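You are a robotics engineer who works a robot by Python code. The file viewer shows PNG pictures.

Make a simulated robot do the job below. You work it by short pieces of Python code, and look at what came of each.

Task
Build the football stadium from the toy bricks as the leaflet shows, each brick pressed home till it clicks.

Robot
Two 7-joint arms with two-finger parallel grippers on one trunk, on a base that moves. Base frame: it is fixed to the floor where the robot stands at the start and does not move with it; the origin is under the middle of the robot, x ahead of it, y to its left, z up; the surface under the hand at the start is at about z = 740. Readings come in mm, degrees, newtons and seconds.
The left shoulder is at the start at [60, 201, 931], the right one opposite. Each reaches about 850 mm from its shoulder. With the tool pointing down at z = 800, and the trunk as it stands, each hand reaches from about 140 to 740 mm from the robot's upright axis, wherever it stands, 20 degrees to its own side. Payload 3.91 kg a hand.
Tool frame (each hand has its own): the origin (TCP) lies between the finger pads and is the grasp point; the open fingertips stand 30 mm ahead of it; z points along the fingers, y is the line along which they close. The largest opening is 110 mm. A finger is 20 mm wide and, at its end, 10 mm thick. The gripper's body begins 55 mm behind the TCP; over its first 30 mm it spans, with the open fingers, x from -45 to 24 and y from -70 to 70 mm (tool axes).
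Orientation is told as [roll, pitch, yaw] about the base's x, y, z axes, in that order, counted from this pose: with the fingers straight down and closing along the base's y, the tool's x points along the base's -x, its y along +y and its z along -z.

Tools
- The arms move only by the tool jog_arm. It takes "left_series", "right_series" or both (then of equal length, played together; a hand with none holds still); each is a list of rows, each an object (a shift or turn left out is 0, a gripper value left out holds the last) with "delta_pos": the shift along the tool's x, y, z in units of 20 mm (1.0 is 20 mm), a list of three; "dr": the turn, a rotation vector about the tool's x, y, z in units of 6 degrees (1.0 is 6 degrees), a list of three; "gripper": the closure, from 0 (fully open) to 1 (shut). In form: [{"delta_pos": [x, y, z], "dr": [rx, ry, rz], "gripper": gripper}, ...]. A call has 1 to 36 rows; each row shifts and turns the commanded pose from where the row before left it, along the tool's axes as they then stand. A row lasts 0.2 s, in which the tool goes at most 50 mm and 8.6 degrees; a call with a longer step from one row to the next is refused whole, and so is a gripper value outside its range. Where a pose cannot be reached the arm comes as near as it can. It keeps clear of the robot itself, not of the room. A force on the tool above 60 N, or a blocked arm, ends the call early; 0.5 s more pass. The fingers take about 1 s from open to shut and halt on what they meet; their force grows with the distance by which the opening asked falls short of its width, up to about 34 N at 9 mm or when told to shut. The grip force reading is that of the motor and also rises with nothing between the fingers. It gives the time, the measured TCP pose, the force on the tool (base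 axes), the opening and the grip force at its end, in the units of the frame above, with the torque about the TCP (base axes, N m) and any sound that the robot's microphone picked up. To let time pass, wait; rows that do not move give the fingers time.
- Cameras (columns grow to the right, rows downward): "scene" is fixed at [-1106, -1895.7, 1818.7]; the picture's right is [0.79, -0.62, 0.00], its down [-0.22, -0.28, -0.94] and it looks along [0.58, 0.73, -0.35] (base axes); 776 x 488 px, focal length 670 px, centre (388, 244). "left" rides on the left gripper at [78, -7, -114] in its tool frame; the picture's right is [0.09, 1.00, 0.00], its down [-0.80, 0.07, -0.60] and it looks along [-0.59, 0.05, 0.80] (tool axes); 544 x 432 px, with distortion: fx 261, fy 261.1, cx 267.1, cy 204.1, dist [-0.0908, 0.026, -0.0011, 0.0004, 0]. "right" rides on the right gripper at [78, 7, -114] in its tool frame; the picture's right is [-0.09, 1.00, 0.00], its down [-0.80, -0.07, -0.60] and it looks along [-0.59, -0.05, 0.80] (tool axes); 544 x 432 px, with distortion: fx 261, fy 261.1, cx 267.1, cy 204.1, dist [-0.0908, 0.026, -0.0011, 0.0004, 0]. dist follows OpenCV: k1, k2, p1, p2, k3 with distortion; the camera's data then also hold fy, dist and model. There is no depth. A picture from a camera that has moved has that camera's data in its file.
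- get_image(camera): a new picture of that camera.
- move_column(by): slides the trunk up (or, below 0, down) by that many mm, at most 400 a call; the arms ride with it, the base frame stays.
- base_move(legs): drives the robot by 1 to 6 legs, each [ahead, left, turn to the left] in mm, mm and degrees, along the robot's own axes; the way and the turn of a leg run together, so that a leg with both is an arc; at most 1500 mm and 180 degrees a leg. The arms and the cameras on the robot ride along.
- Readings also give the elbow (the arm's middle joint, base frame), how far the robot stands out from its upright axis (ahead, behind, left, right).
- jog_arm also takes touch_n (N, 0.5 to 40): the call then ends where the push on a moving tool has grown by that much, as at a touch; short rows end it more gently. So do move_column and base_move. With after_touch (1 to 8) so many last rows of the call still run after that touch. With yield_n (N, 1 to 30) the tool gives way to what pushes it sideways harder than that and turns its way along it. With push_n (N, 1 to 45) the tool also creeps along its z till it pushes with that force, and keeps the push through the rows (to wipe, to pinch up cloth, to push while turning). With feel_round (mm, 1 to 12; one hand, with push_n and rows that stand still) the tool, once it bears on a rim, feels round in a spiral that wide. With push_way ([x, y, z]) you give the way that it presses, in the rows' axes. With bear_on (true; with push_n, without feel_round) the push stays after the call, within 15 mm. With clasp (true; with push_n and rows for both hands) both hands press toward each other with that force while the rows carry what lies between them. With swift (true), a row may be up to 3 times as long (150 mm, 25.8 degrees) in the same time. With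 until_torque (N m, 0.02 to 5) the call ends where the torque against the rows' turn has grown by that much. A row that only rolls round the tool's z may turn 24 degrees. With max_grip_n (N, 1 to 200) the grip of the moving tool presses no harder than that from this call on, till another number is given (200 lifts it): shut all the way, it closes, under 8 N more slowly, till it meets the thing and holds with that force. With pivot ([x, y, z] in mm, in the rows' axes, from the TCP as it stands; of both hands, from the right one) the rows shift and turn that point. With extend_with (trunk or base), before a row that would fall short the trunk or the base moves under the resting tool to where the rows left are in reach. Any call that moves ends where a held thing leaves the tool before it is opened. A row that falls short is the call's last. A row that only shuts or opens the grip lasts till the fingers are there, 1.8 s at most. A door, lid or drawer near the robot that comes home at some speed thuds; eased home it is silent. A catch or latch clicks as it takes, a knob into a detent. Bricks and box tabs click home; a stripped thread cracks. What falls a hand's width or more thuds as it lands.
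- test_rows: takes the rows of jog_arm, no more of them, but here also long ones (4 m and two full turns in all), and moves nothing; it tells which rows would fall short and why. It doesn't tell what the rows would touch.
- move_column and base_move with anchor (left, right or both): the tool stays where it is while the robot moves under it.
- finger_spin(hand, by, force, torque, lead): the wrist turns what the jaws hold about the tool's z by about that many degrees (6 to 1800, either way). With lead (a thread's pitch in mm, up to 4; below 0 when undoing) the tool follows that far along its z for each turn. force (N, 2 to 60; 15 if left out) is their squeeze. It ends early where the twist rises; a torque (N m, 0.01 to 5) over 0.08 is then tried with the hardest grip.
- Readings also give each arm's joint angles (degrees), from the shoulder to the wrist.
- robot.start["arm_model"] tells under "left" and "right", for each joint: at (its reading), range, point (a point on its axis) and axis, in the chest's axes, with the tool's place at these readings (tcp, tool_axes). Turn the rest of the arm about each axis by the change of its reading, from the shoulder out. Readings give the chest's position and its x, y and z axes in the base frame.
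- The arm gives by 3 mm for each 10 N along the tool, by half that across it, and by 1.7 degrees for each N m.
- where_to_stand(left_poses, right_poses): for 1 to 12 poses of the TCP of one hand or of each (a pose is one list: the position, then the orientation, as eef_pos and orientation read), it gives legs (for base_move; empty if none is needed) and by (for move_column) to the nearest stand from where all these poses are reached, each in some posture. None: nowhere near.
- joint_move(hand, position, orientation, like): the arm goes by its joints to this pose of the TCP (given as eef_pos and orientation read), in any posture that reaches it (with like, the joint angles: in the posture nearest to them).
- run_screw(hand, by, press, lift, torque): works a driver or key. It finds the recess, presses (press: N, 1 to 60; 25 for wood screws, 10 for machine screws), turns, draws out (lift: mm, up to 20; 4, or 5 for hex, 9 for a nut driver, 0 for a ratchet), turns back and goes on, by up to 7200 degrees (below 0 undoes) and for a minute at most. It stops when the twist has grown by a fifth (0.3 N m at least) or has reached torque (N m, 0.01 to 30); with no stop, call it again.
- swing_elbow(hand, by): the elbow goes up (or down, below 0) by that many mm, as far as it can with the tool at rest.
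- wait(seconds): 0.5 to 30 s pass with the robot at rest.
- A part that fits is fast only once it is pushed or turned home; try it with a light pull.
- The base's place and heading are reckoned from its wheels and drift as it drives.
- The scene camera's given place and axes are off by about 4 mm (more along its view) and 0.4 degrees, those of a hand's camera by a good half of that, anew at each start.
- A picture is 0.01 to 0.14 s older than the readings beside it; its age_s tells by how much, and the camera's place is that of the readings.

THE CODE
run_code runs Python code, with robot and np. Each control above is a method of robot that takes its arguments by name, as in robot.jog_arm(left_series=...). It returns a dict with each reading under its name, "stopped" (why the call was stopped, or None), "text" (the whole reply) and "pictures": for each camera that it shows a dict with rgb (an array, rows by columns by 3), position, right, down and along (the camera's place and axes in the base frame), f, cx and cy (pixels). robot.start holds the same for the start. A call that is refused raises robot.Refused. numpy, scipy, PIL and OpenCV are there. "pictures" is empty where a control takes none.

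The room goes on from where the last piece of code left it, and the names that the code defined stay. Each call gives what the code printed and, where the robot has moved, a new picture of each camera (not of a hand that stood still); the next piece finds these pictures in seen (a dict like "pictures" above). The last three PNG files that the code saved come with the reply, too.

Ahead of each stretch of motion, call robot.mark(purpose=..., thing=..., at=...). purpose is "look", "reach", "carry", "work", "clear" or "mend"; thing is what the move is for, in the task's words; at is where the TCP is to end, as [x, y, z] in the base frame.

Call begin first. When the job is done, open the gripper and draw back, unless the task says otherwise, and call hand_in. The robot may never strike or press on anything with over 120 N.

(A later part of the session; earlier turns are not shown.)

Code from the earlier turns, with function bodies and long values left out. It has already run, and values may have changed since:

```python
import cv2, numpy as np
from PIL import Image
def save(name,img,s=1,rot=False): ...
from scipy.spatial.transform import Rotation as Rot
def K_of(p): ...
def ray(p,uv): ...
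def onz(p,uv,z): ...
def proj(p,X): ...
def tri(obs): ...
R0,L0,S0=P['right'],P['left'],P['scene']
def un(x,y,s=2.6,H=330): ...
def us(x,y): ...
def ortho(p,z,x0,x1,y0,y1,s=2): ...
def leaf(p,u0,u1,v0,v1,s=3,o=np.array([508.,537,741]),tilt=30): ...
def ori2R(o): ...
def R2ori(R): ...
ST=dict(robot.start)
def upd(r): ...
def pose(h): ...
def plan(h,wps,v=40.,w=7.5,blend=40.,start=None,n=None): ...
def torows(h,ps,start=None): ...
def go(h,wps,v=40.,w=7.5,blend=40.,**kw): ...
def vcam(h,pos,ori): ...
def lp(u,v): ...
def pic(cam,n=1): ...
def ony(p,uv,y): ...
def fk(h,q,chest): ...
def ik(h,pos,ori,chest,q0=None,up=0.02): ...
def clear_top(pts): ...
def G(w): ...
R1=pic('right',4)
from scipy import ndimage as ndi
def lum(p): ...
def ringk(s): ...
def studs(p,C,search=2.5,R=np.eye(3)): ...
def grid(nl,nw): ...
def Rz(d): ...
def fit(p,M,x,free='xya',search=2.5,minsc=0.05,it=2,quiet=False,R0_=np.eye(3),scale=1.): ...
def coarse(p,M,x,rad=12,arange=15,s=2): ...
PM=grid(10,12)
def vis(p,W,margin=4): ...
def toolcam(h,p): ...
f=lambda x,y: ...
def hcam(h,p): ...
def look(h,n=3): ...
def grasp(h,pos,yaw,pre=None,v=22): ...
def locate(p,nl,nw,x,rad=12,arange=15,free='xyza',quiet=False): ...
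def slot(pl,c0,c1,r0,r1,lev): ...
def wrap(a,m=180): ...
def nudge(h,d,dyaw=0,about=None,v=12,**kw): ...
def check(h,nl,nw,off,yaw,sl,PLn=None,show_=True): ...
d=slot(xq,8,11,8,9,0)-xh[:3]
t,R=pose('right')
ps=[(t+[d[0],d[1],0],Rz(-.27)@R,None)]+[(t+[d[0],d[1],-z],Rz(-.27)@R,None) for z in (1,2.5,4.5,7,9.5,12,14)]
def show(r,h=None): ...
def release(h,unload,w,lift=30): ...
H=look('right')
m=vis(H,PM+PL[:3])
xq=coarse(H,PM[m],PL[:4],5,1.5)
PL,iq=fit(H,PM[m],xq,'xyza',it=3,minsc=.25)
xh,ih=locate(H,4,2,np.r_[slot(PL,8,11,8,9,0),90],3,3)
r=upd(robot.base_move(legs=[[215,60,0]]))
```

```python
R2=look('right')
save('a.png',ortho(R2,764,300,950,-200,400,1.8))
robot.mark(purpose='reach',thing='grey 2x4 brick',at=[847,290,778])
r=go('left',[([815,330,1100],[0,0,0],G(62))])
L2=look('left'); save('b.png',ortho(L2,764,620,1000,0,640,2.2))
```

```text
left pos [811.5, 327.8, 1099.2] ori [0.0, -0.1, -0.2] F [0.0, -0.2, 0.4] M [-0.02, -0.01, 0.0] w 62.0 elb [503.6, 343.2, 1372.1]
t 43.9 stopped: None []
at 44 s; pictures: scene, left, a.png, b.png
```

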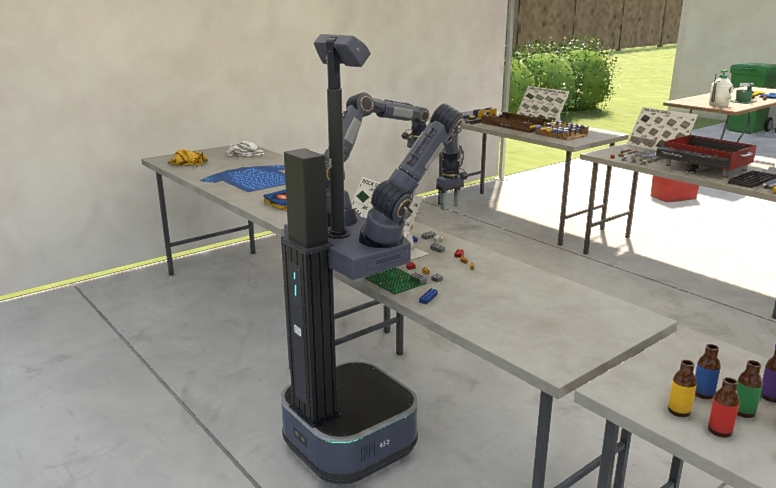

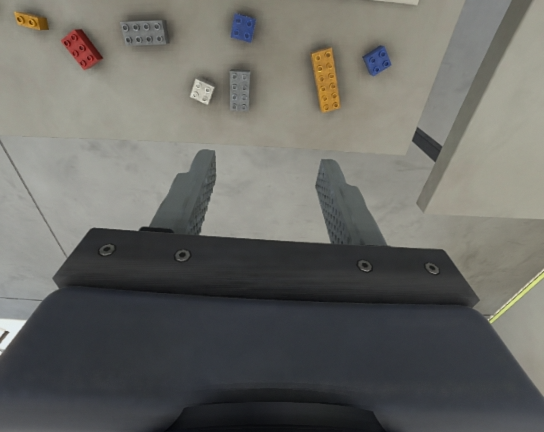

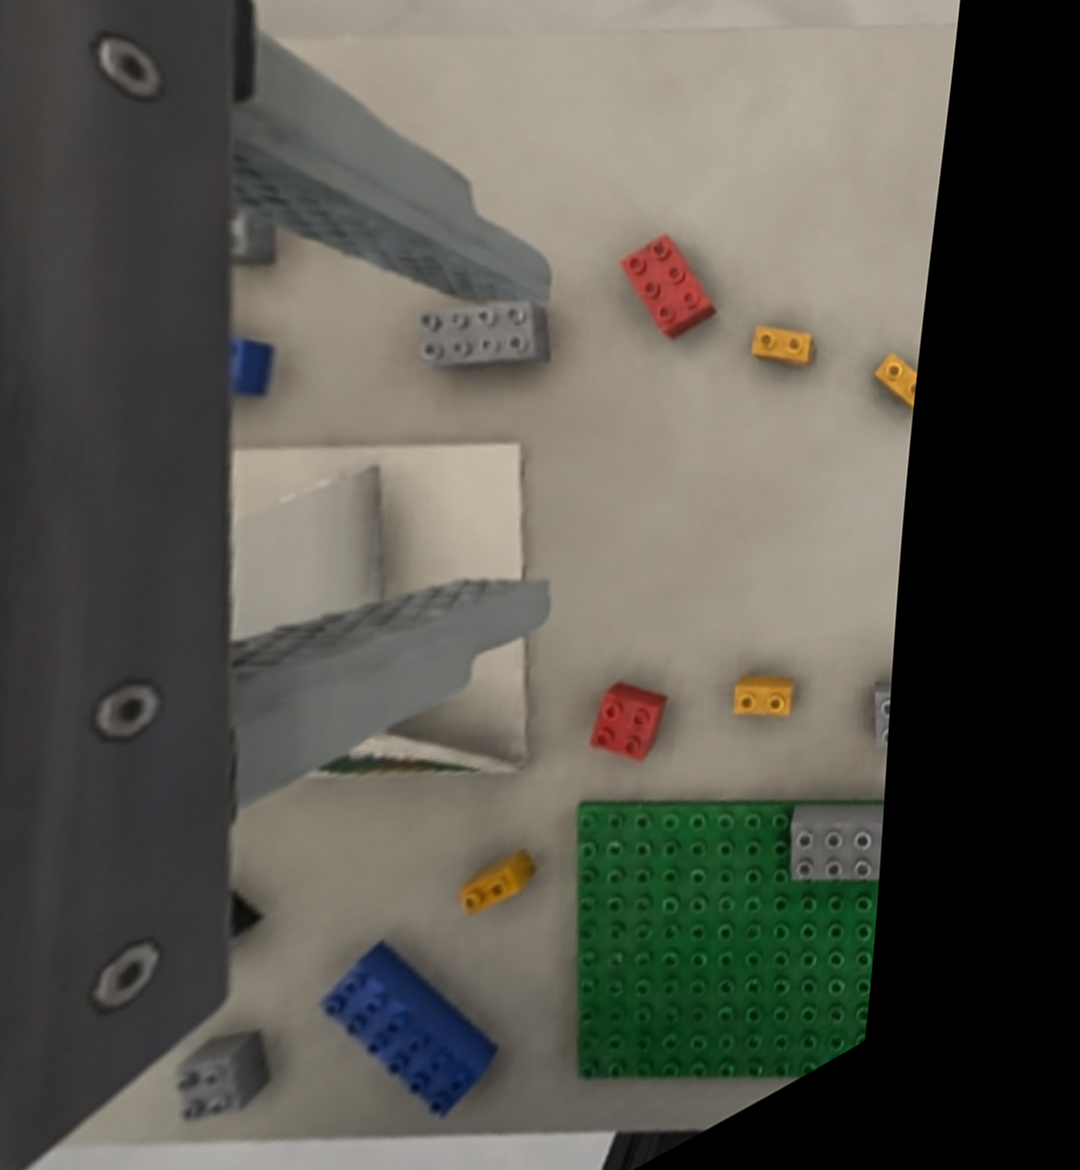

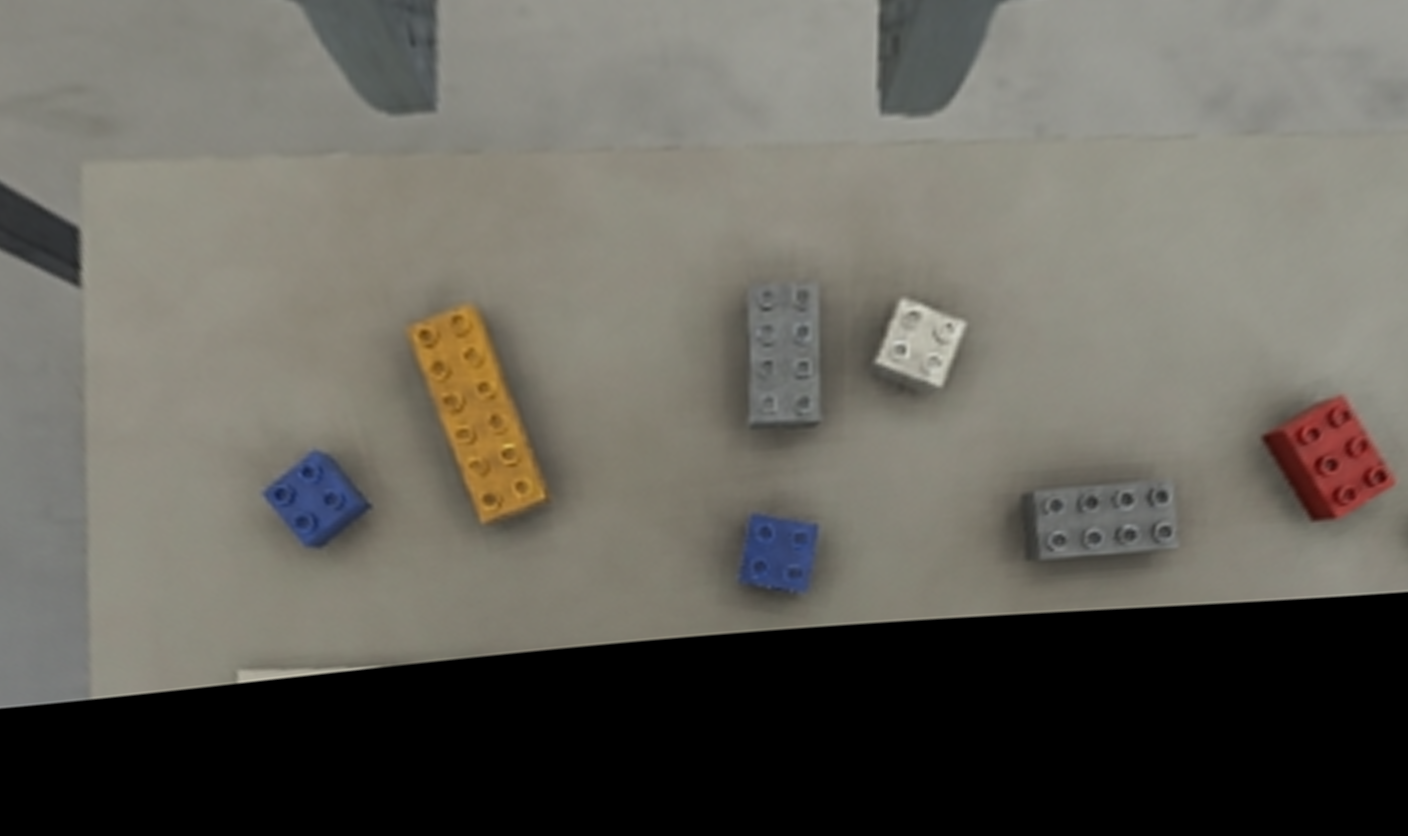

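```python
BR={}
for n,(nl,nw,x) in {'G2':(4,2,[764,136,763,93]),'G3':(4,2,[841,283,763,0]),'W2':(2,2,[845,220,763,-19]),'B1':(2,2,[749,285,763,-8]),'B2':(2,2,[774,501,763,48]),'O6':(6,2,[813,424,763,21]),'R1':(3,2,[793,30,763,32])}.items():
    try: BR[n]=locate(L2,nl,nw,x,4,9,'xya')[0][:4]
    except RuntimeError: print(n,'no fit'); BR[n]=np.array(x,float)
print(locate(R2,4,2,[765,137,763,93],4,9,'xya')[0],locate(R2,3,2,[793,32,763,30],5,9,'xya')[0])
def swivel(h,pos,angs=(-30,-15,0,15,30,45)):
    ch=np.array(ST['chest position']); S=ch+[59,201 if h=='left' else -201,0]; W=np.array(pos,float)+[0,0,205]
    u=W-S; D=np.linalg.norm(u); u/=D; a=(338**2-312**2+D*D)/(2*D); rr=np.sqrt(338**2-a*a)
    up=np.array([0,0,1.])-u*u[2]; up/=np.linalg.norm(up); out=np.cross(up,u)*(1 if h=='left' else -1)
    res=[]
    for g in angs:
        E=S+a*u+rr*(np.cos(np.radians(g))*up+np.sin(np.radians(g))*out)
        res.append((g,E.round(0).tolist(),round(clear_top({3:E,5:W}))))
    return res
def swivel_now(h):
    ch=np.array(ST['chest position']); S=ch+[59,201 if h=='left' else -201,0]; t,R=pose(h); W=t-205*R[:,2]; E=np.array(ST[h+'_elbow'])
    u=W-S; u/=np.linalg.norm(u); up=np.array([0,0,1.])-u*u[2]; up/=np.linalg.norm(up); out=np.cross(up,u)*(1 if h=='left' else -1)
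    return round(np.degrees(np.arctan2((E-S)@out,(E-S)@up))),round(clear_top({3:E,5:W}))
print(swivel_now('right'),swivel_now('left'))
for z in (830,778): print(swivel('right',[764,136,z]))
print(swivel('left',[841,283,778])); print(swivel('left',[749,285,778]))
print(robot.test_rows(right_series=torows('right',plan('right',[([772,70,960],[0,0,92]),([764,136,880],[0,0,93]),([764,136,778],[0,0,93])])))['text'])
```

```text
fit [764.51, 134.83, 763.0, 94.75, 0.0, 0.0] n 8 / 8 med px 0.12 max 0.18 sc 0.28
fit [841.82, 283.1, 763.0, 0.31, 0.0, 0.0] n 8 / 8 med px 0.13 max 0.27 sc 0.12
fit [846.22, 219.65, 763.0, -21.53, 0.0, 0.0] n 4 / 4 med px 0.18 max 0.39 sc 0.12
fit [748.9, 285.47, 763.0, -9.79, 0.0, 0.0] n 4 / 4 med px 0.11 max 0.15 sc 0.13
fit [774.4, 501.89, 763.0, 39.02, 0.0, 0.0] n 4 / 4 med px 0.12 max 0.24 sc 0.17
fit [813.67, 425.42, 763.0, 21.06, 0.0, 0.0] n 12 / 12 med px 0.19 max 0.44 sc 0.13
fit [793.38, 27.03, 763.0, 30.67, 0.0, 0.0] n 6 / 6 med px 0.14 max 0.23 sc 0.23
fit [766.19, 139.24, 763.0, 94.6, 0.0, 0.0] n 8 / 8 med px 0.21 max 0.25 sc 0.15
fit [794.78, 32.98, 763.0, 31.14, 0.0, 0.0] n 6 / 6 med px 0.08 max 0.27 sc 0.15
[766.2 139.2 763.   94.6   0.    0. ] [794.8  33.  763.   31.1   0.    0. ]
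(26, 252) (19, 329)
[(-30, [517.0, 88.0, 1220.0], 91), (-15, [540.0, 55.0, 1236.0], 96), (0, [562.0, 19.0, 1242.0], 100), (15, [582.0, -18.0, 1236.0], 102), (30, [599.0, -54.0, 1220.0], 102), (45, [613.0, -85.0, 1194.0], 102)]
[(-30, [528.0, 88.0, 1182.0], 55), (-15, [550.0, 58.0, 1197.0], 62), (0, [571.0, 24.0, 1202.0], 68), (15, [590.0, -11.0, 1197.0], 73), (30, [605.0, -45.0, 1182.0], 77), (45, [616.0, -75.0, 1158.0], 80)]
[(-30, [614.0, 198.0, 1180.0], 106), (-15, [616.0, 235.0, 1194.0], 112), (0, [616.0, 274.0, 1199.0], 114), (15, [613.0, 313.0, 1194.0], 111), (30, [608.0, 349.0, 1180.0], 104), (45, [600.0, 380.0, 1156.0], 92)]
[(-30, [596.0, 169.0, 1229.0], 68), (-15, [599.0, 222.0, 1249.0], 71), (0, [599.0, 277.0, 1256.0], 71), (15, [594.0, 333.0, 1249.0], 70), (30, [584.0, 384.0, 1229.0], 66), (45, [572.0, 428.0, 1196.0], 59)]
every row is in reach
at 44 s; pictures: scene
```

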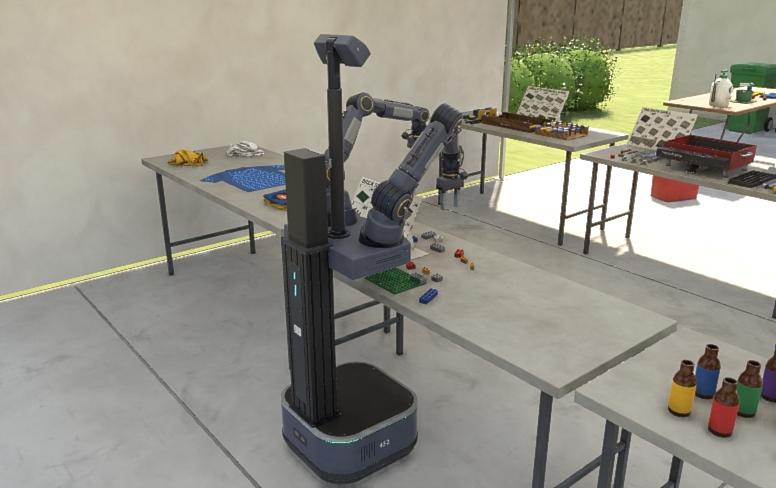

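```python
robot.mark(purpose='reach',thing='grey 2x4 brick',at=[766,138,774])
r=go('right',[([772,70,930],[0,0,93],G(56)),([766,138,860],[0,0,94.6]),([766,138,820],[0,0,94.6])],v=35)
print(swivel_now('right'),r['chest position'])
A=look('right'); xb,ib=locate(A,4,2,[766,138,763,94.6],8,6)
S2=pic('scene',3); save('a.png',S2['rgb'][100:300,340:520],5)
```

```text
right pos [766.5, 138.0, 822.1] ori [0.0, 0.0, 94.4] F [0.2, -0.2, -1.0] M [-0.03, 0.01, -0.02] w 56.2 elb [594.7, -47.1, 1216.2]
t 46.3 stopped: None []
(28, 99) [226.6, 60.2, 1131.1]
fit [766.71, 138.86, 760.16, 94.93, 0.0, 0.0] n 8 / 8 med px 0.05 max 0.14 sc 0.51
at 46 s; pictures: scene, right, a.png
```

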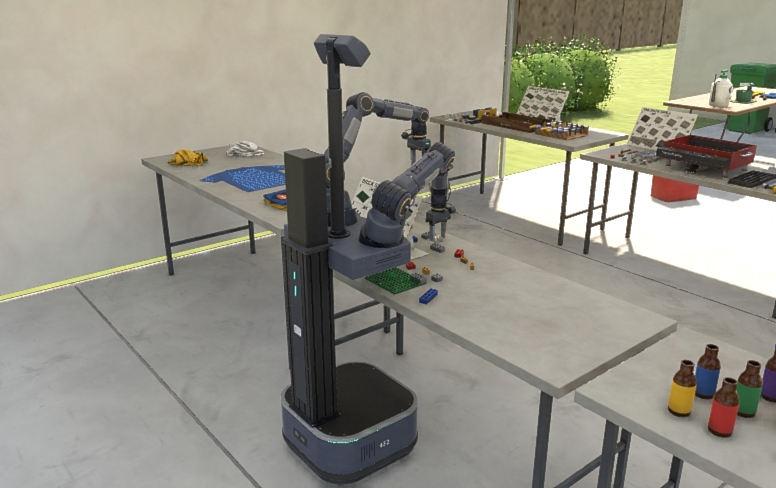

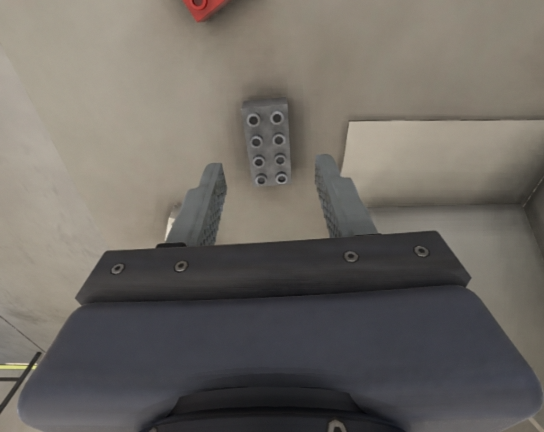

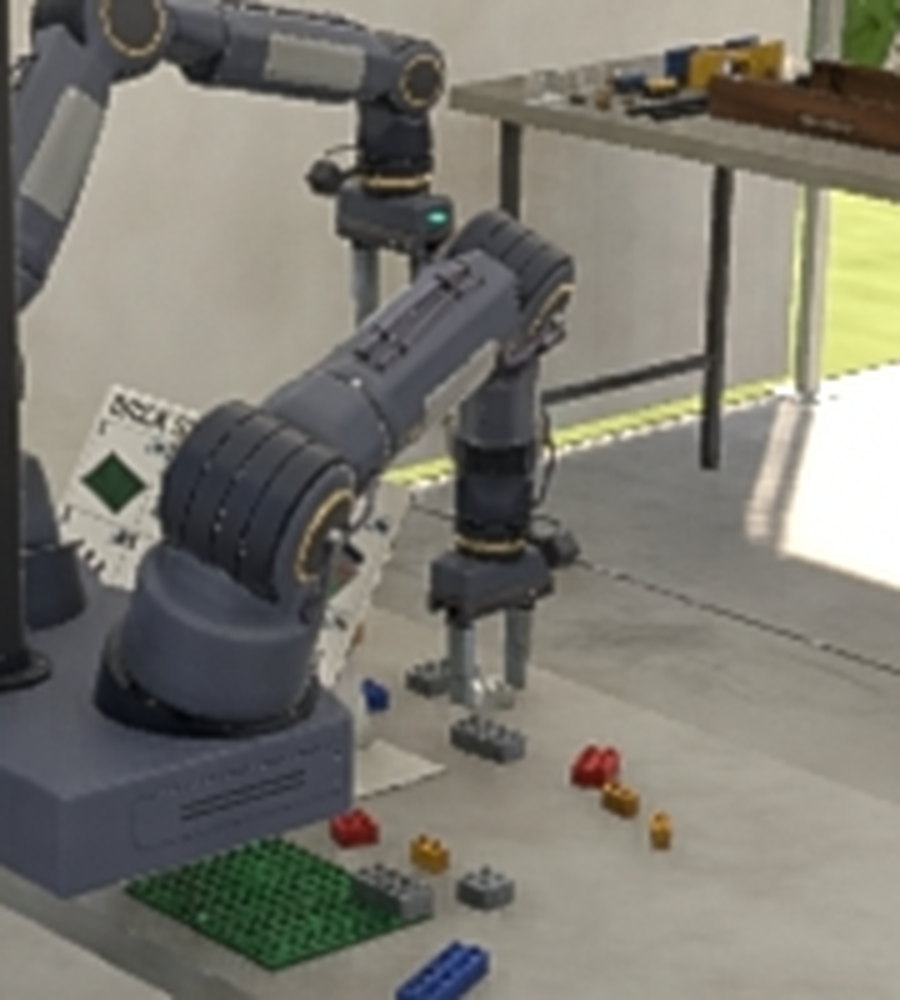

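```python
PLACED=[(8,11,8,9,0)]
def model():
    Hh=np.zeros((10,12),int)
    for c0,c1,r0,r1,l in PLACED: Hh[r0:r1+1,c0:c1+1]=np.maximum(Hh[r0:r1+1,c0:c1+1],l+1)
    return np.array([[(r-4.5)*16,(5.5-c)*16,19.2*Hh[r,c]] for r in range(10) for c in range(12)])
def hit(o,P_,lo,hi):
    d=P_-o; d=np.where(np.abs(d)<1e-9,1e-9,d); t1=(lo-o)/d; t2=(hi-o)/d
    a=np.minimum(t1,t2).max(1); b=np.maximum(t1,t2).min(1); return (a<b)&(a<0.995)&(b>0)
HELD={'left':None,'right':None}
def visible(h,p,pl):
    M=model(); Rp=Rz(pl[3]); ok=np.ones(len(M),bool); t,R=pose(h); w=ST[h+'_width']/2
    oc=Rp.T@(p['position']-pl[:3]); ot=R.T@(p['position']-t)
    for d in ([0,0],[5,0],[-5,0],[0,5],[0,-5]):
        Q=M+[d[0],d[1],0]; W=Q@Rp.T+pl[:3]; T=(W-t)@R
        for c0,c1,r0,r1,l in PLACED:
            ok&=~hit(oc,Q,np.array([(r0-5)*16,(5-c1)*16,19.2*l-4.5]),np.array([(r1-4)*16,(6-c0)*16,19.2*(l+1)-2.5]))
        for sg in (1,-1):
            for (z0,z1,th) in ((10,30,12),(-60,12,20)):
                ys=sorted([sg*(w-1),sg*(w+th)]); ok&=~hit(ot,T,np.array([-11,ys[0],z0]),np.array([11,ys[1],z1]))
        if HELD[h]:
            o=HELD[h]['off']; e=np.array([HELD[h]['nx']*8,HELD[h]['ny']*8,0]); ok&=~hit(ot,T,o-e+[0,0,2],o+e+[0,0,23.7])
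        uv=proj(p,W); lim=(243-(uv[:,0]-100)*.036) if h=='right' else (226+(uv[:,0]-100)*.06)
        ok&=(uv[:,1]<lim-2)&(uv[:,1]>6)&(uv[:,0]>6)&(uv[:,0]<537)&((W-p['position'])@p['along']>40)
    return M[ok]
def platefit(h,p,rad=5,quiet=False):
    global PL
    M=visible(h,p,PL); I=lum(p); best=(-9,)
    maps=[]
    for z in np.unique(M[:,2]):
        s=2;n=int((125+rad)*s); a,b=np.mgrid[-n:n+1,-n:n+1]/s
        W=np.stack([PL[0]+a,PL[1]+b,np.full_like(a,PL[2]+z)],-1)
        uv=proj(p,W.reshape(-1,3)).reshape(a.shape+(2,)).astype(np.float32)
        maps.append((M[M[:,2]==z],np.clip(cv2.filter2D(cv2.remap(I,uv[...,0],uv[...,1],cv2.INTER_CUBIC,borderMode=cv2.BORDER_REPLICATE),-1,ringk(s)),-.1,.4)))
    da,db=np.mgrid[-rad*2:rad*2+1,-rad*2:rad*2+1]
    for ang in PL[3]+np.arange(-2,2.1,1):
        t=sum(ndi.map_coordinates(m,[q[0]+da,q[1]+db],order=1) for Mi,m in maps for q in Mi@Rz(ang).T*2+n)
        i=np.unravel_index(t.argmax(),t.shape)
        if t[i]>best[0]: best=(t[i],PL[0]+da[i]/2,PL[1]+db[i]/2,ang)
    x=np.array([best[1],best[2],PL[2],best[3],0,0])
    x,i=fit(p,M,x,'xyza',it=2,minsc=.15,quiet=True)
    M=visible(h,p,x); x,i=fit(p,M,x,'xyzaij' if len(M)>=16 else 'xyza',it=2,minsc=.2,search=2,quiet=quiet)
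    if i is None or i['ok'].sum()<0.6*len(M) or np.median(i['e'])>0.35: raise RuntimeError('bad plate fit')
    PL=x.copy(); return x,i
def RR6(x): return Rot.from_euler('xy',x[4:6],degrees=True).as_matrix()@Rz(x[3])
def heldfit(h,p,rad=3,quiet=True):
    t,R=pose(h); Hd=HELD[h]; yaw=ST[h+'_orientation'][2]; M=grid(Hd['nx'],Hd['ny'])
    x=coarse(p,M,np.r_[t+R@Hd['off'],yaw],rad,1.5)
    tilt=Rot.from_matrix(R@Hd['Rrel']@Rz(-yaw)).as_rotvec()
    x=np.r_[x,np.degrees(tilt[:2])]
    x,i=fit(p,M,x,'xyza',it=3,quiet=quiet,minsc=.03)
    if i is None or i['ok'].sum()<0.7*len(M) or np.median(i['e'])>0.4: raise RuntimeError('bad held fit')
    Hd['off']=R.T@(x[:3]-t); return x,i
def took(h,nx,ny,xb):
    """nx studs along the tool's x, ny along the closing line"""
    t,R=pose(h); o=R.T@(xb[:3]-t); o[1]=0
    HELD[h]=dict(nx=nx,ny=ny,off=o,Rrel=R.T@Rz(ST[h+'_orientation'][2]))
    p=look(h); x,i=heldfit(h,p,4,quiet=False); print('in tool',HELD[h]['off'],'yaw',round(x[3]-ST[h+'_orientation'][2],2)); return p
def measure(h,sl,rad=5,quiet=True):
    p=look(h); xh,ih=heldfit(h,p); pl,ip=platefit(h,p,rad,quiet)
    c0,c1,r0,r1,lev=sl; Rp=RR6(pl)
    tg=np.array([((r0+r1)/2-4.5)*16,(5.5-(c0+c1)/2)*16,19.2*lev-4.5])
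    bot=xh[:3]+RR6(xh)@[0,0,-23.7]
    e=tg-Rp.T@(bot-pl[:3]); ea=wrap(pl[3]-xh[3],90)
    print('  err',np.round(e,2).tolist(),round(ea,2),'| plate',np.round(pl,2).tolist(),'n',ip['ok'].sum(),'px',round(float(np.median(ip['e'])),2),'| off',np.round(HELD[h]['off'],2).tolist())
    return dict(e=Rz(pl[3])@e,ea=ea,at=xh[:3],p=p)
def tcp_for(h,sl,yaw,up=0):
    return slot(PL,*sl)-ori2R([0,0,yaw])@HELD[h]['off']+[0,0,up]
r=grasp('right',np.r_[xb[:2],xb[2]+16.5],xb[3])
assert 28<r['right_width']<33
took('right',4,2,xb)
SL=(4,7,8,9,0); tg=tcp_for('right',SL,89.7)
robot.mark(purpose='carry',thing='grey 2x4 brick',at=tg.round().tolist())
r=go('right',[([765,132,835],[0,0,94]),([735,15,850],[0,0,92]),(tg+[12,2,55],[0,0,89.7]),(tg+[0,2,29],[0,0,89.7])],blend=45)
m=measure('right',SL,8,False)
```

```text
right pos [766.1, 139.8, 773.9] ori [0.2, 0.1, 94.9] F [0.1, -0.5, 0.2] M [-0.01, 0.04, 0.0] w 30.6 elb [602.8, -36.1, 1179.2]
t 48.3 stopped: None []
fit [765.91, 139.14, 759.76, 94.88, 0.0, -0.0] n 8 / 8 med px 0.08 max 0.14 sc 0.5
in tool [ 0.6  0.2 14.1] yaw -0.02
right pos [473.5, -6.6, 810.9] ori [0.0, 0.3, 89.8] F [-0.4, -0.6, -0.1] M [0.0, 0.01, 0.0] w 30.6 elb [484.4, 52.4, 1322.5]
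t 51.5 stopped: None []
fit [411.6, -5.67, 747.9, 0.02, -0.12, 0.12] n 69 / 69 med px 0.1 max 0.5 sc 0.55
  err [2.27, 1.92, -29.89] 0.2 | plate [411.6, -5.67, 747.9, 0.02, -0.12, 0.12] n 69 px 0.1 | off [0.76, 0.2, 14.03]
at 52 s; pictures: scene, right
```

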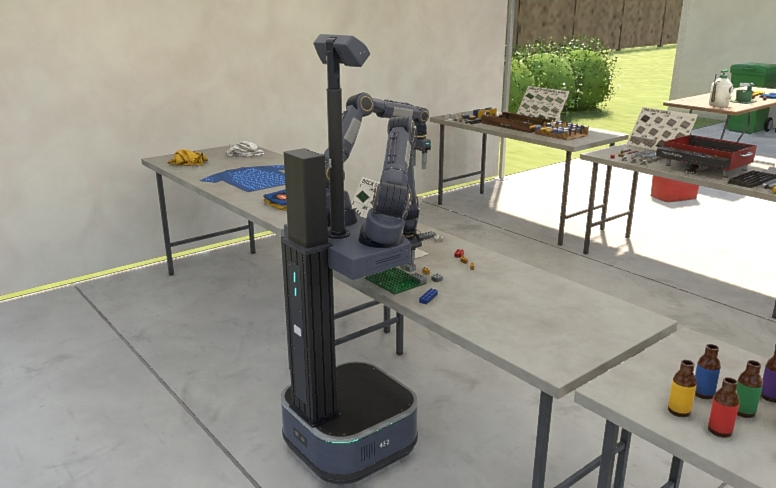

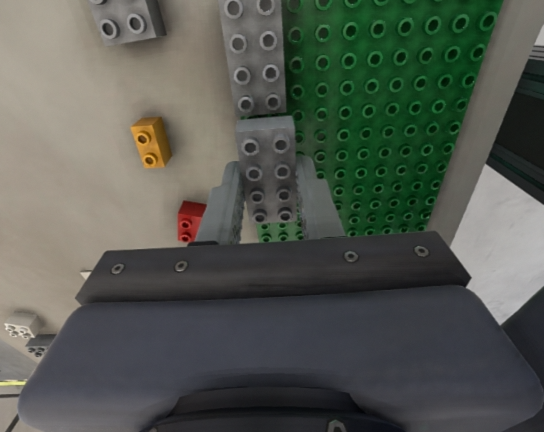

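```python
def lower(h,m,gap=(0,0),hgt=6.0):
    t,R=pose(h); e=m['e']; Q=Rz(m['ea'])@R
    t1=m['at']+Rz(m['ea'])@(t-m['at'])+[e[0]+gap[0],e[1]+gap[1],0]; dz=e[2]+hgt
    return go(h,[(t1+[0,0,max(dz*.25,-5)],Q),(t1+[0,0,dz],Q)],v=11,blend=3)
def align(h,sl,tol=0.38,n=4):
    for k in range(n+1):
        m=measure(h,sl); e=m['e']; L=max(sl[1]-sl[0],sl[3]-sl[2])*8
        if (np.hypot(*e[:2])<tol and abs(np.radians(m['ea']))*L<0.25) or k==n: break
        t,R=pose(h); t1=m['at']+Rz(m['ea'])@(t-m['at'])+[e[0],e[1],e[2]+5.4 if abs(e[2]+5.4)>.5 else 0]
        r=upd(robot.jog_arm(**{h+'_series':torows(h,[(t1,Rz(m['ea'])@R,None)])}))
    return m
def press(h,sl,m,over=13.5,fmax=40):
    t,R=pose(h); e=m['e']; D=-e[2]
    zs=[D-4.2,D-2.2,D,D+over*.25,D+over*.5,D+over*.75,D+over,D+over]
    ps=[(t+[e[0]*.7,e[1]*.7,-z],Rz(m['ea']*.7)@R,None) for z in zs]
    r=upd(robot.jog_arm(**{h+'_series':torows(h,ps)},touch_n=fmax)); show(r,h)
    return r,('click' in r['text'])
r=lower('right',m,(0,1.2))
m=align('right',SL)
assert np.hypot(*m['e'][:2])<0.6
robot.mark(purpose='work',thing='grey 2x4 brick',at=tcp_for('right',SL,90).round().tolist())
r,ck=press('right',SL,m); m=measure('right',SL)
```

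```text
right pos [476.1, -2.3, 785.0] ori [-0.2, 0.0, 89.9] F [-0.4, -0.4, 3.0] M [-0.09, 0.06, 0.0] w 30.6 elb [487.6, 71.7, 1288.8]
t 52.6 stopped: None []
  err [0.43, -3.77, -4.66] 0.17 | plate [412.57, -6.76, 747.16, 0.06, -0.15, 0.15] n 61 px 0.12 | off [0.66, 0.17, 14.15]
  err [-0.1, -1.86, -4.44] 0.16 | plate [411.49, -6.48, 746.91, 0.46, -0.11, 0.14] n 63 px 0.11 | off [0.55, 0.15, 14.32]
  err [0.39, 0.27, -6.01] -0.55 | plate [412.15, -7.57, 747.15, -0.17, -0.03, 0.12] n 66 px 0.1 | off [0.58, 0.16, 14.28]
  err [0.16, 0.24, -5.54] -0.53 | plate [412.86, -6.66, 746.36, -0.64, -0.03, 0.19] n 66 px 0.11 | off [0.55, 0.15, 14.31]
right pos [476.2, -6.4, 783.3] ori [0.0, 0.1, 89.5] F [1.1, -0.5, 0.5] M [-0.01, 0.0, -0.01] w 30.6 elb [488.7, 71.6, 1290.9]
t 56.2 stopped: stopped in row 7 (right hand): the force on the tool changed by as much as was asked; the commanded pose now lies on the row's line, as far along as the tool got []
  err [0.49, -0.32, -4.33] 0.34 | plate [412.63, -7.12, 746.97, -0.11, 0.01, 0.11] n 64 px 0.12 | off [0.5, 0.14, 12.92]
at 56 s; pictures: scene, right
```

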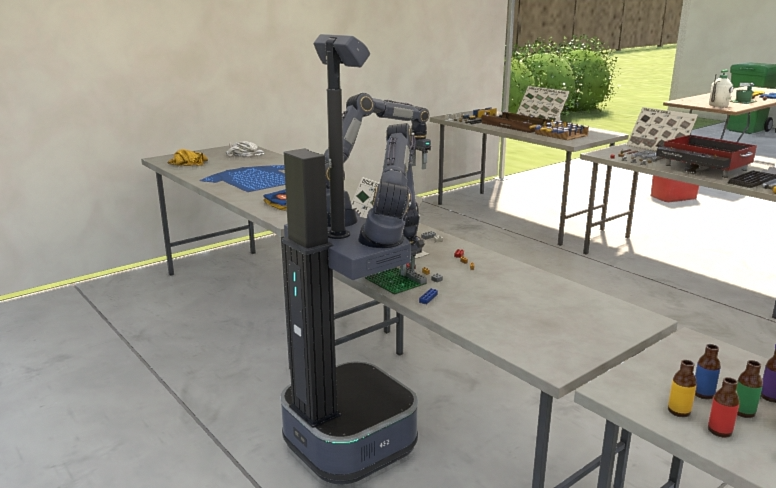

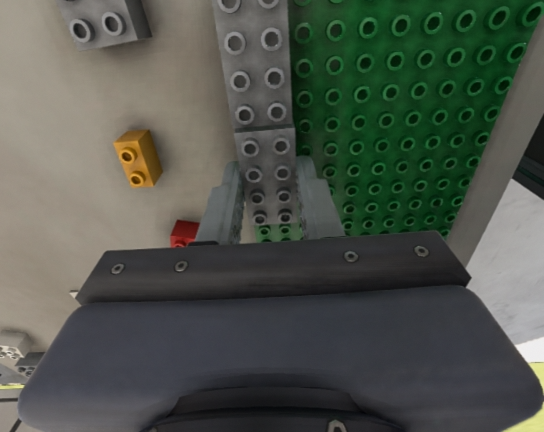

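```python
def step(h,m,dz,k=1.0):
    t,R=pose(h); e=m['e']; t1=m['at']+Rz(m['ea']*k)@(t-m['at'])+[e[0]*k,e[1]*k,dz]
    r=upd(robot.jog_arm(**{h+'_series':torows(h,[(t1,Rz(m['ea']*k)@R,None)])})); print('  F',r[h+'_contact_force'],r[h+'_moment'],'click' in r['text']); return r
robot.mark(purpose='mend',thing='grey 2x4 brick',at=[476,-7,780])
r=step('right',m,-1.0); m=measure('right',SL)
```

```text
F [0.0, 0.2, -0.6] [0.03, -0.01, -0.01] False
  err [0.49, -0.38, -5.11] 0.29 | plate [412.19, -9.04, 746.26, 0.14, 0.13, -0.19] n 64 px 0.12 | off [0.5, 0.14, 12.92]
at 57 s; pictures: scene
```

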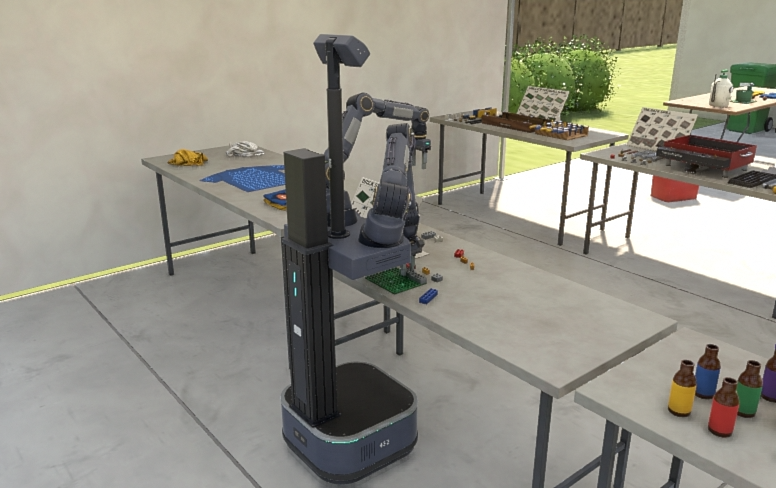

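```python
r=step('right',m,-1.0); print(r['right_joint angles'],r['right_elbow'],r['chest position']); m=measure('right',SL)
```

```text
F [-0.2, 0.7, 3.5] [-0.09, 0.04, 0.02] False
[-50.7, 76.8, -24.8, 130.8, -36.6, -15.5, -13.5] [490.4, 73.1, 1291.2] [226.0, 61.1, 1129.4]
  err [-0.44, 0.11, -4.62] -0.17 | plate [412.43, -7.01, 746.88, -0.23, -0.11, 0.21] n 64 px 0.11 | off [0.49, 0.14, 12.94]
at 57 s; pictures: scene
```

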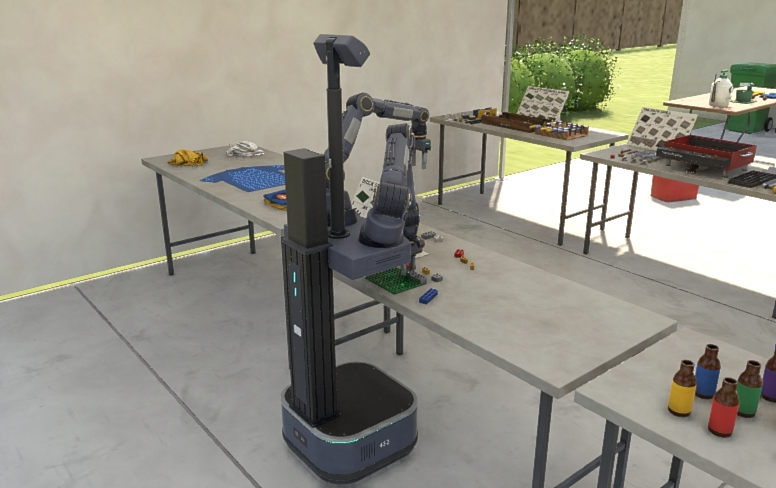

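```python
r=step('right',m,-0.5,0.8); m=measure('right',SL)
p=m['p']; t,R=pose('right'); x6,_=fit(p,grid(4,2),np.r_[m['at'],ST['right_orientation'][2]],'xyzaij'); print(ST['right_orientation'])
save('a.png',p['rgb'][60:250,150:400],5,True)
```

```text
F [-0.1, 0.1, 3.9] [-0.09, 0.07, -0.01] False
  err [-0.81, -0.23, -4.22] -0.19 | plate [412.06, -7.27, 747.16, -0.24, 0.04, 0.08] n 64 px 0.1 | off [0.51, 0.14, 12.91]
fit [476.7, -7.39, 770.5, 89.96, 0.19, -0.28] n 8 / 8 med px 0.07 max 0.11 sc 0.55
[-0.2, -0.1, 89.9]
at 57 s; pictures: scene, a.png
```

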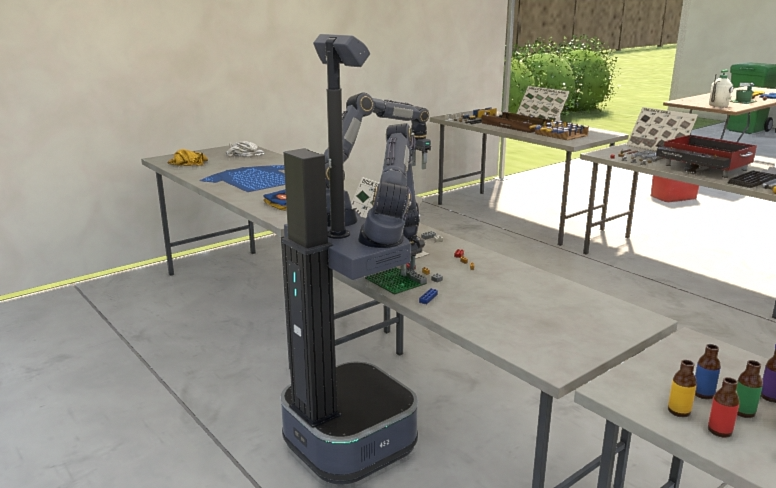

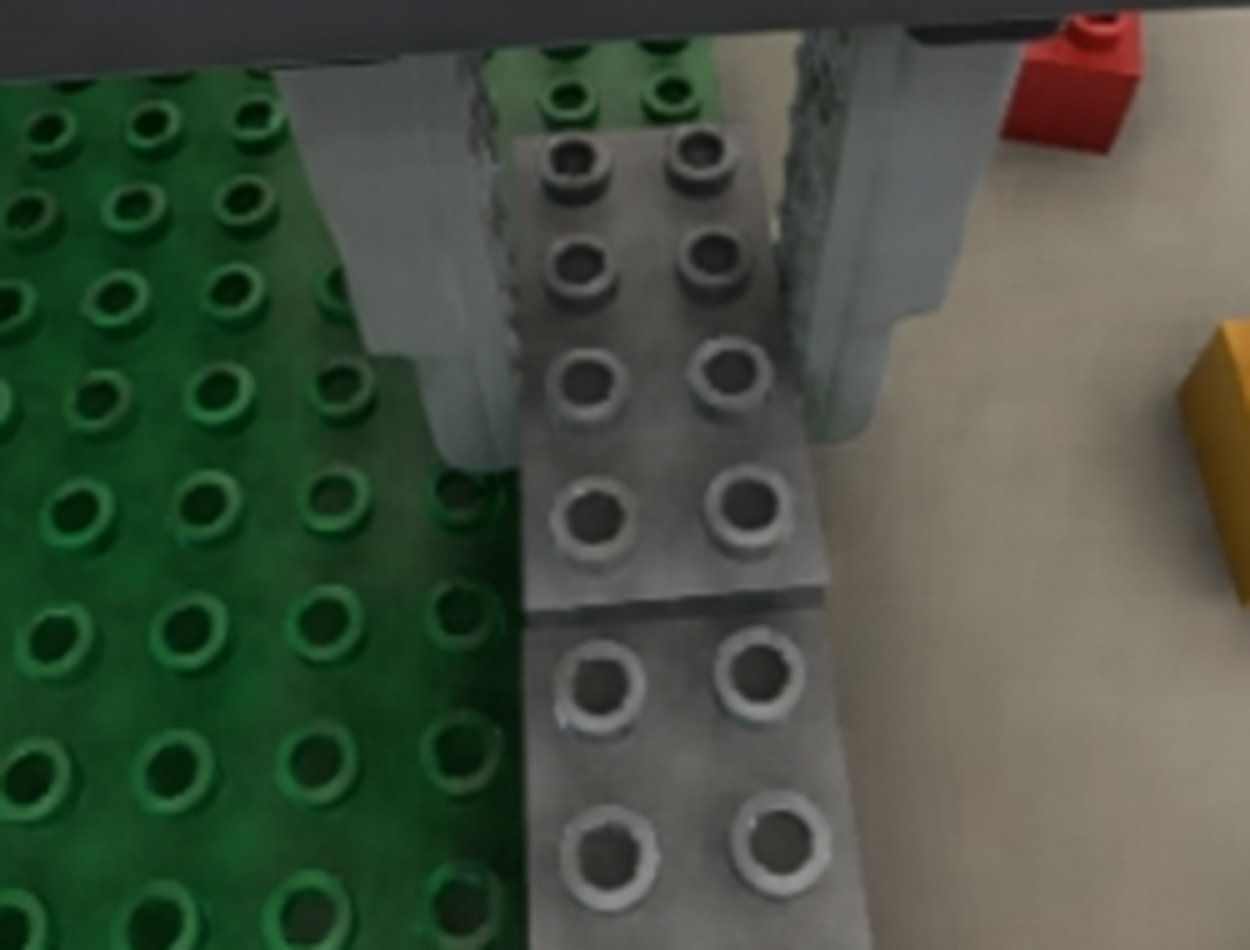

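```python
r=upd(robot.wait(seconds=0.5)); print(r['right_mean force'],r['right_moment'],r['right_joint angles']); m=measure('right',SL)
```

```text
[-0.31, 0.16, 3.22] [-0.07, 0.07, 0.0] [-50.6, 76.8, -24.8, 130.7, -36.6, -15.4, -13.5]
  err [-0.81, -0.24, -4.23] -0.19 | plate [412.06, -7.27, 747.15, -0.23, 0.04, 0.09] n 64 px 0.09 | off [0.5, 0.14, 12.92]
at 58 s; pictures: scene
```

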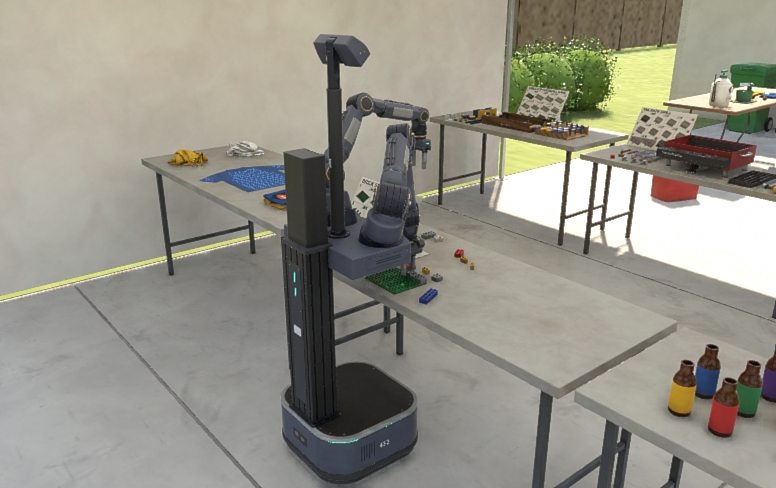

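```python
def wiggle(h,m,rad=0.7,f=3,n=6,ph=0):
    t,R=pose(h); e=m['e']; Q=Rz(m['ea'])@R; c=m['at']+Rz(m['ea'])@(t-m['at'])+[e[0],e[1],0]
    ps=[(c,Q,None)]+[(c+rad*np.array([np.cos(a),np.sin(a),0]),Q,None) for a in ph+np.arange(n)*2*np.pi/n]+[(c,Q,None)]
    r=upd(robot.jog_arm(**{h+'_series':torows(h,ps)},push_n=f)); print('  F',r[h+'_contact_force'],r[h+'_moment'],r[h+'_eef_pos'],r['stopped'],'click' in r['text']); return r
r=wiggle('right',m); m=measure('right',SL)
```

```text
F [0.9, -0.1, 5.0] [0.02, -0.05, 0.0] [476.4, -7.4, 783.4] None False
  err [-0.17, 0.14, -3.5] 0.1 | plate [412.23, -7.62, 747.98, -0.15, -0.15, 0.16] n 64 px 0.12 | off [0.51, 0.15, 12.89]
at 60 s; pictures: scene
```

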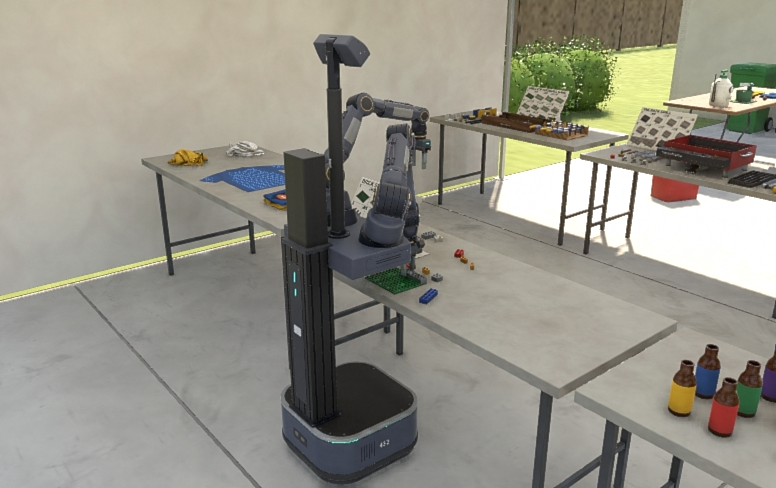

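```python
def home(h,f=33,n=7):
    r=upd(robot.jog_arm(**{h+'_series':[{'delta_pos':[0,0,0]}]*n},push_n=f)); show(r,h); return r,('click' in r['text'])
robot.mark(purpose='work',thing='grey 2x4 brick',at=[476,-7,779])
r,ck=home('right'); m=measure('right',SL)
```

```text
right pos [477.4, -8.3, 779.7] ori [0.0, 0.1, 89.8] F [2.6, -1.6, 35.1] M [-0.06, 0.23, 0.04] w 30.6 elb [493.5, 72.8, 1286.9]
t 61.1 stopped: None []
  err [-0.16, 0.1, -1.25] 0.1 | plate [413.19, -8.65, 746.5, -0.04, 0.02, 0.18] n 62 px 0.12 | off [0.47, 0.14, 12.95]
at 61 s; pictures: scene
```

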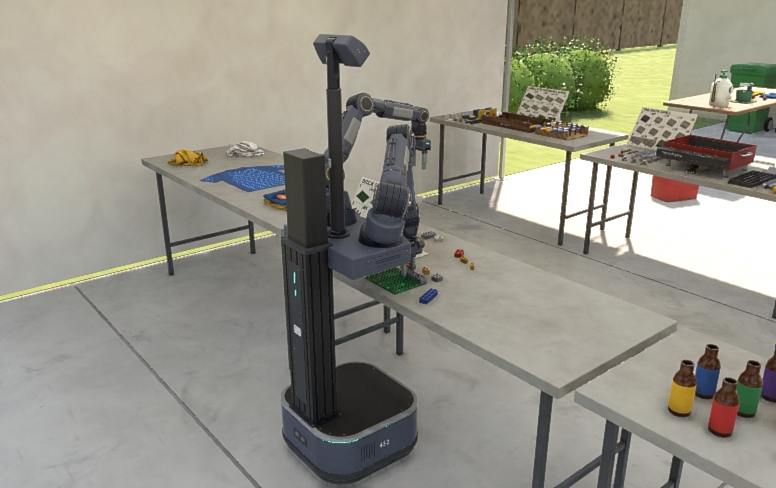

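```python
m=measure('right',SL); p=m['p']; t,R=pose('right')
img=Image.fromarray(p['rgb'][130:210,200:350]).resize((1500,800),Image.BICUBIC); a=np.array(img).astype(float); a=np.clip(a*1.8,0,255).astype(np.uint8)
def dot(a,X,col,x0=200,y0=130,s=10):
    for u,v in proj(p,X): cv2.circle(a,(int((u-x0+.5)*s),int((v-y0+.5)*s)),3,col,-1)
dot(a,[t+R@np.array([10,sg*yy,30]) for sg in(1,-1) for yy in (16,21,26)],(255,0,0))
Rp=RR6(PL)
dot(a,[PL[:3]+Rp@np.array([2.5*16+4.7*np.cos(g),yy+4.7*np.sin(g),0]) for yy in(-24,-8,8) for g in np.arange(0,6.28,.4)],(255,255,0))
save('a.png',a,1,True)
# fingertip depth from two openings
for nm,q,w in (('R0',R0,110.),('R1',R1,61.9),('A',A,56.2)):
    g=lum(q); print(nm,w)
save('b.png',np.vstack([R0['rgb'][140:200,140:400],R1['rgb'][140:200,140:400],A['rgb'][140:200,140:400]]),5.5)
print(robot.wait(seconds=0.5)['right_mean force'])
```

```text
err [-0.16, 0.11, -1.27] 0.1 | plate [413.19, -8.65, 746.5, -0.04, 0.02, 0.18] n 62 px 0.12 | off [0.48, 0.14, 12.93]
R0 110.0
R1 61.9
A 56.2
[2.9, -0.56, 34.78]
at 62 s; pictures: scene, a.png, b.png
```

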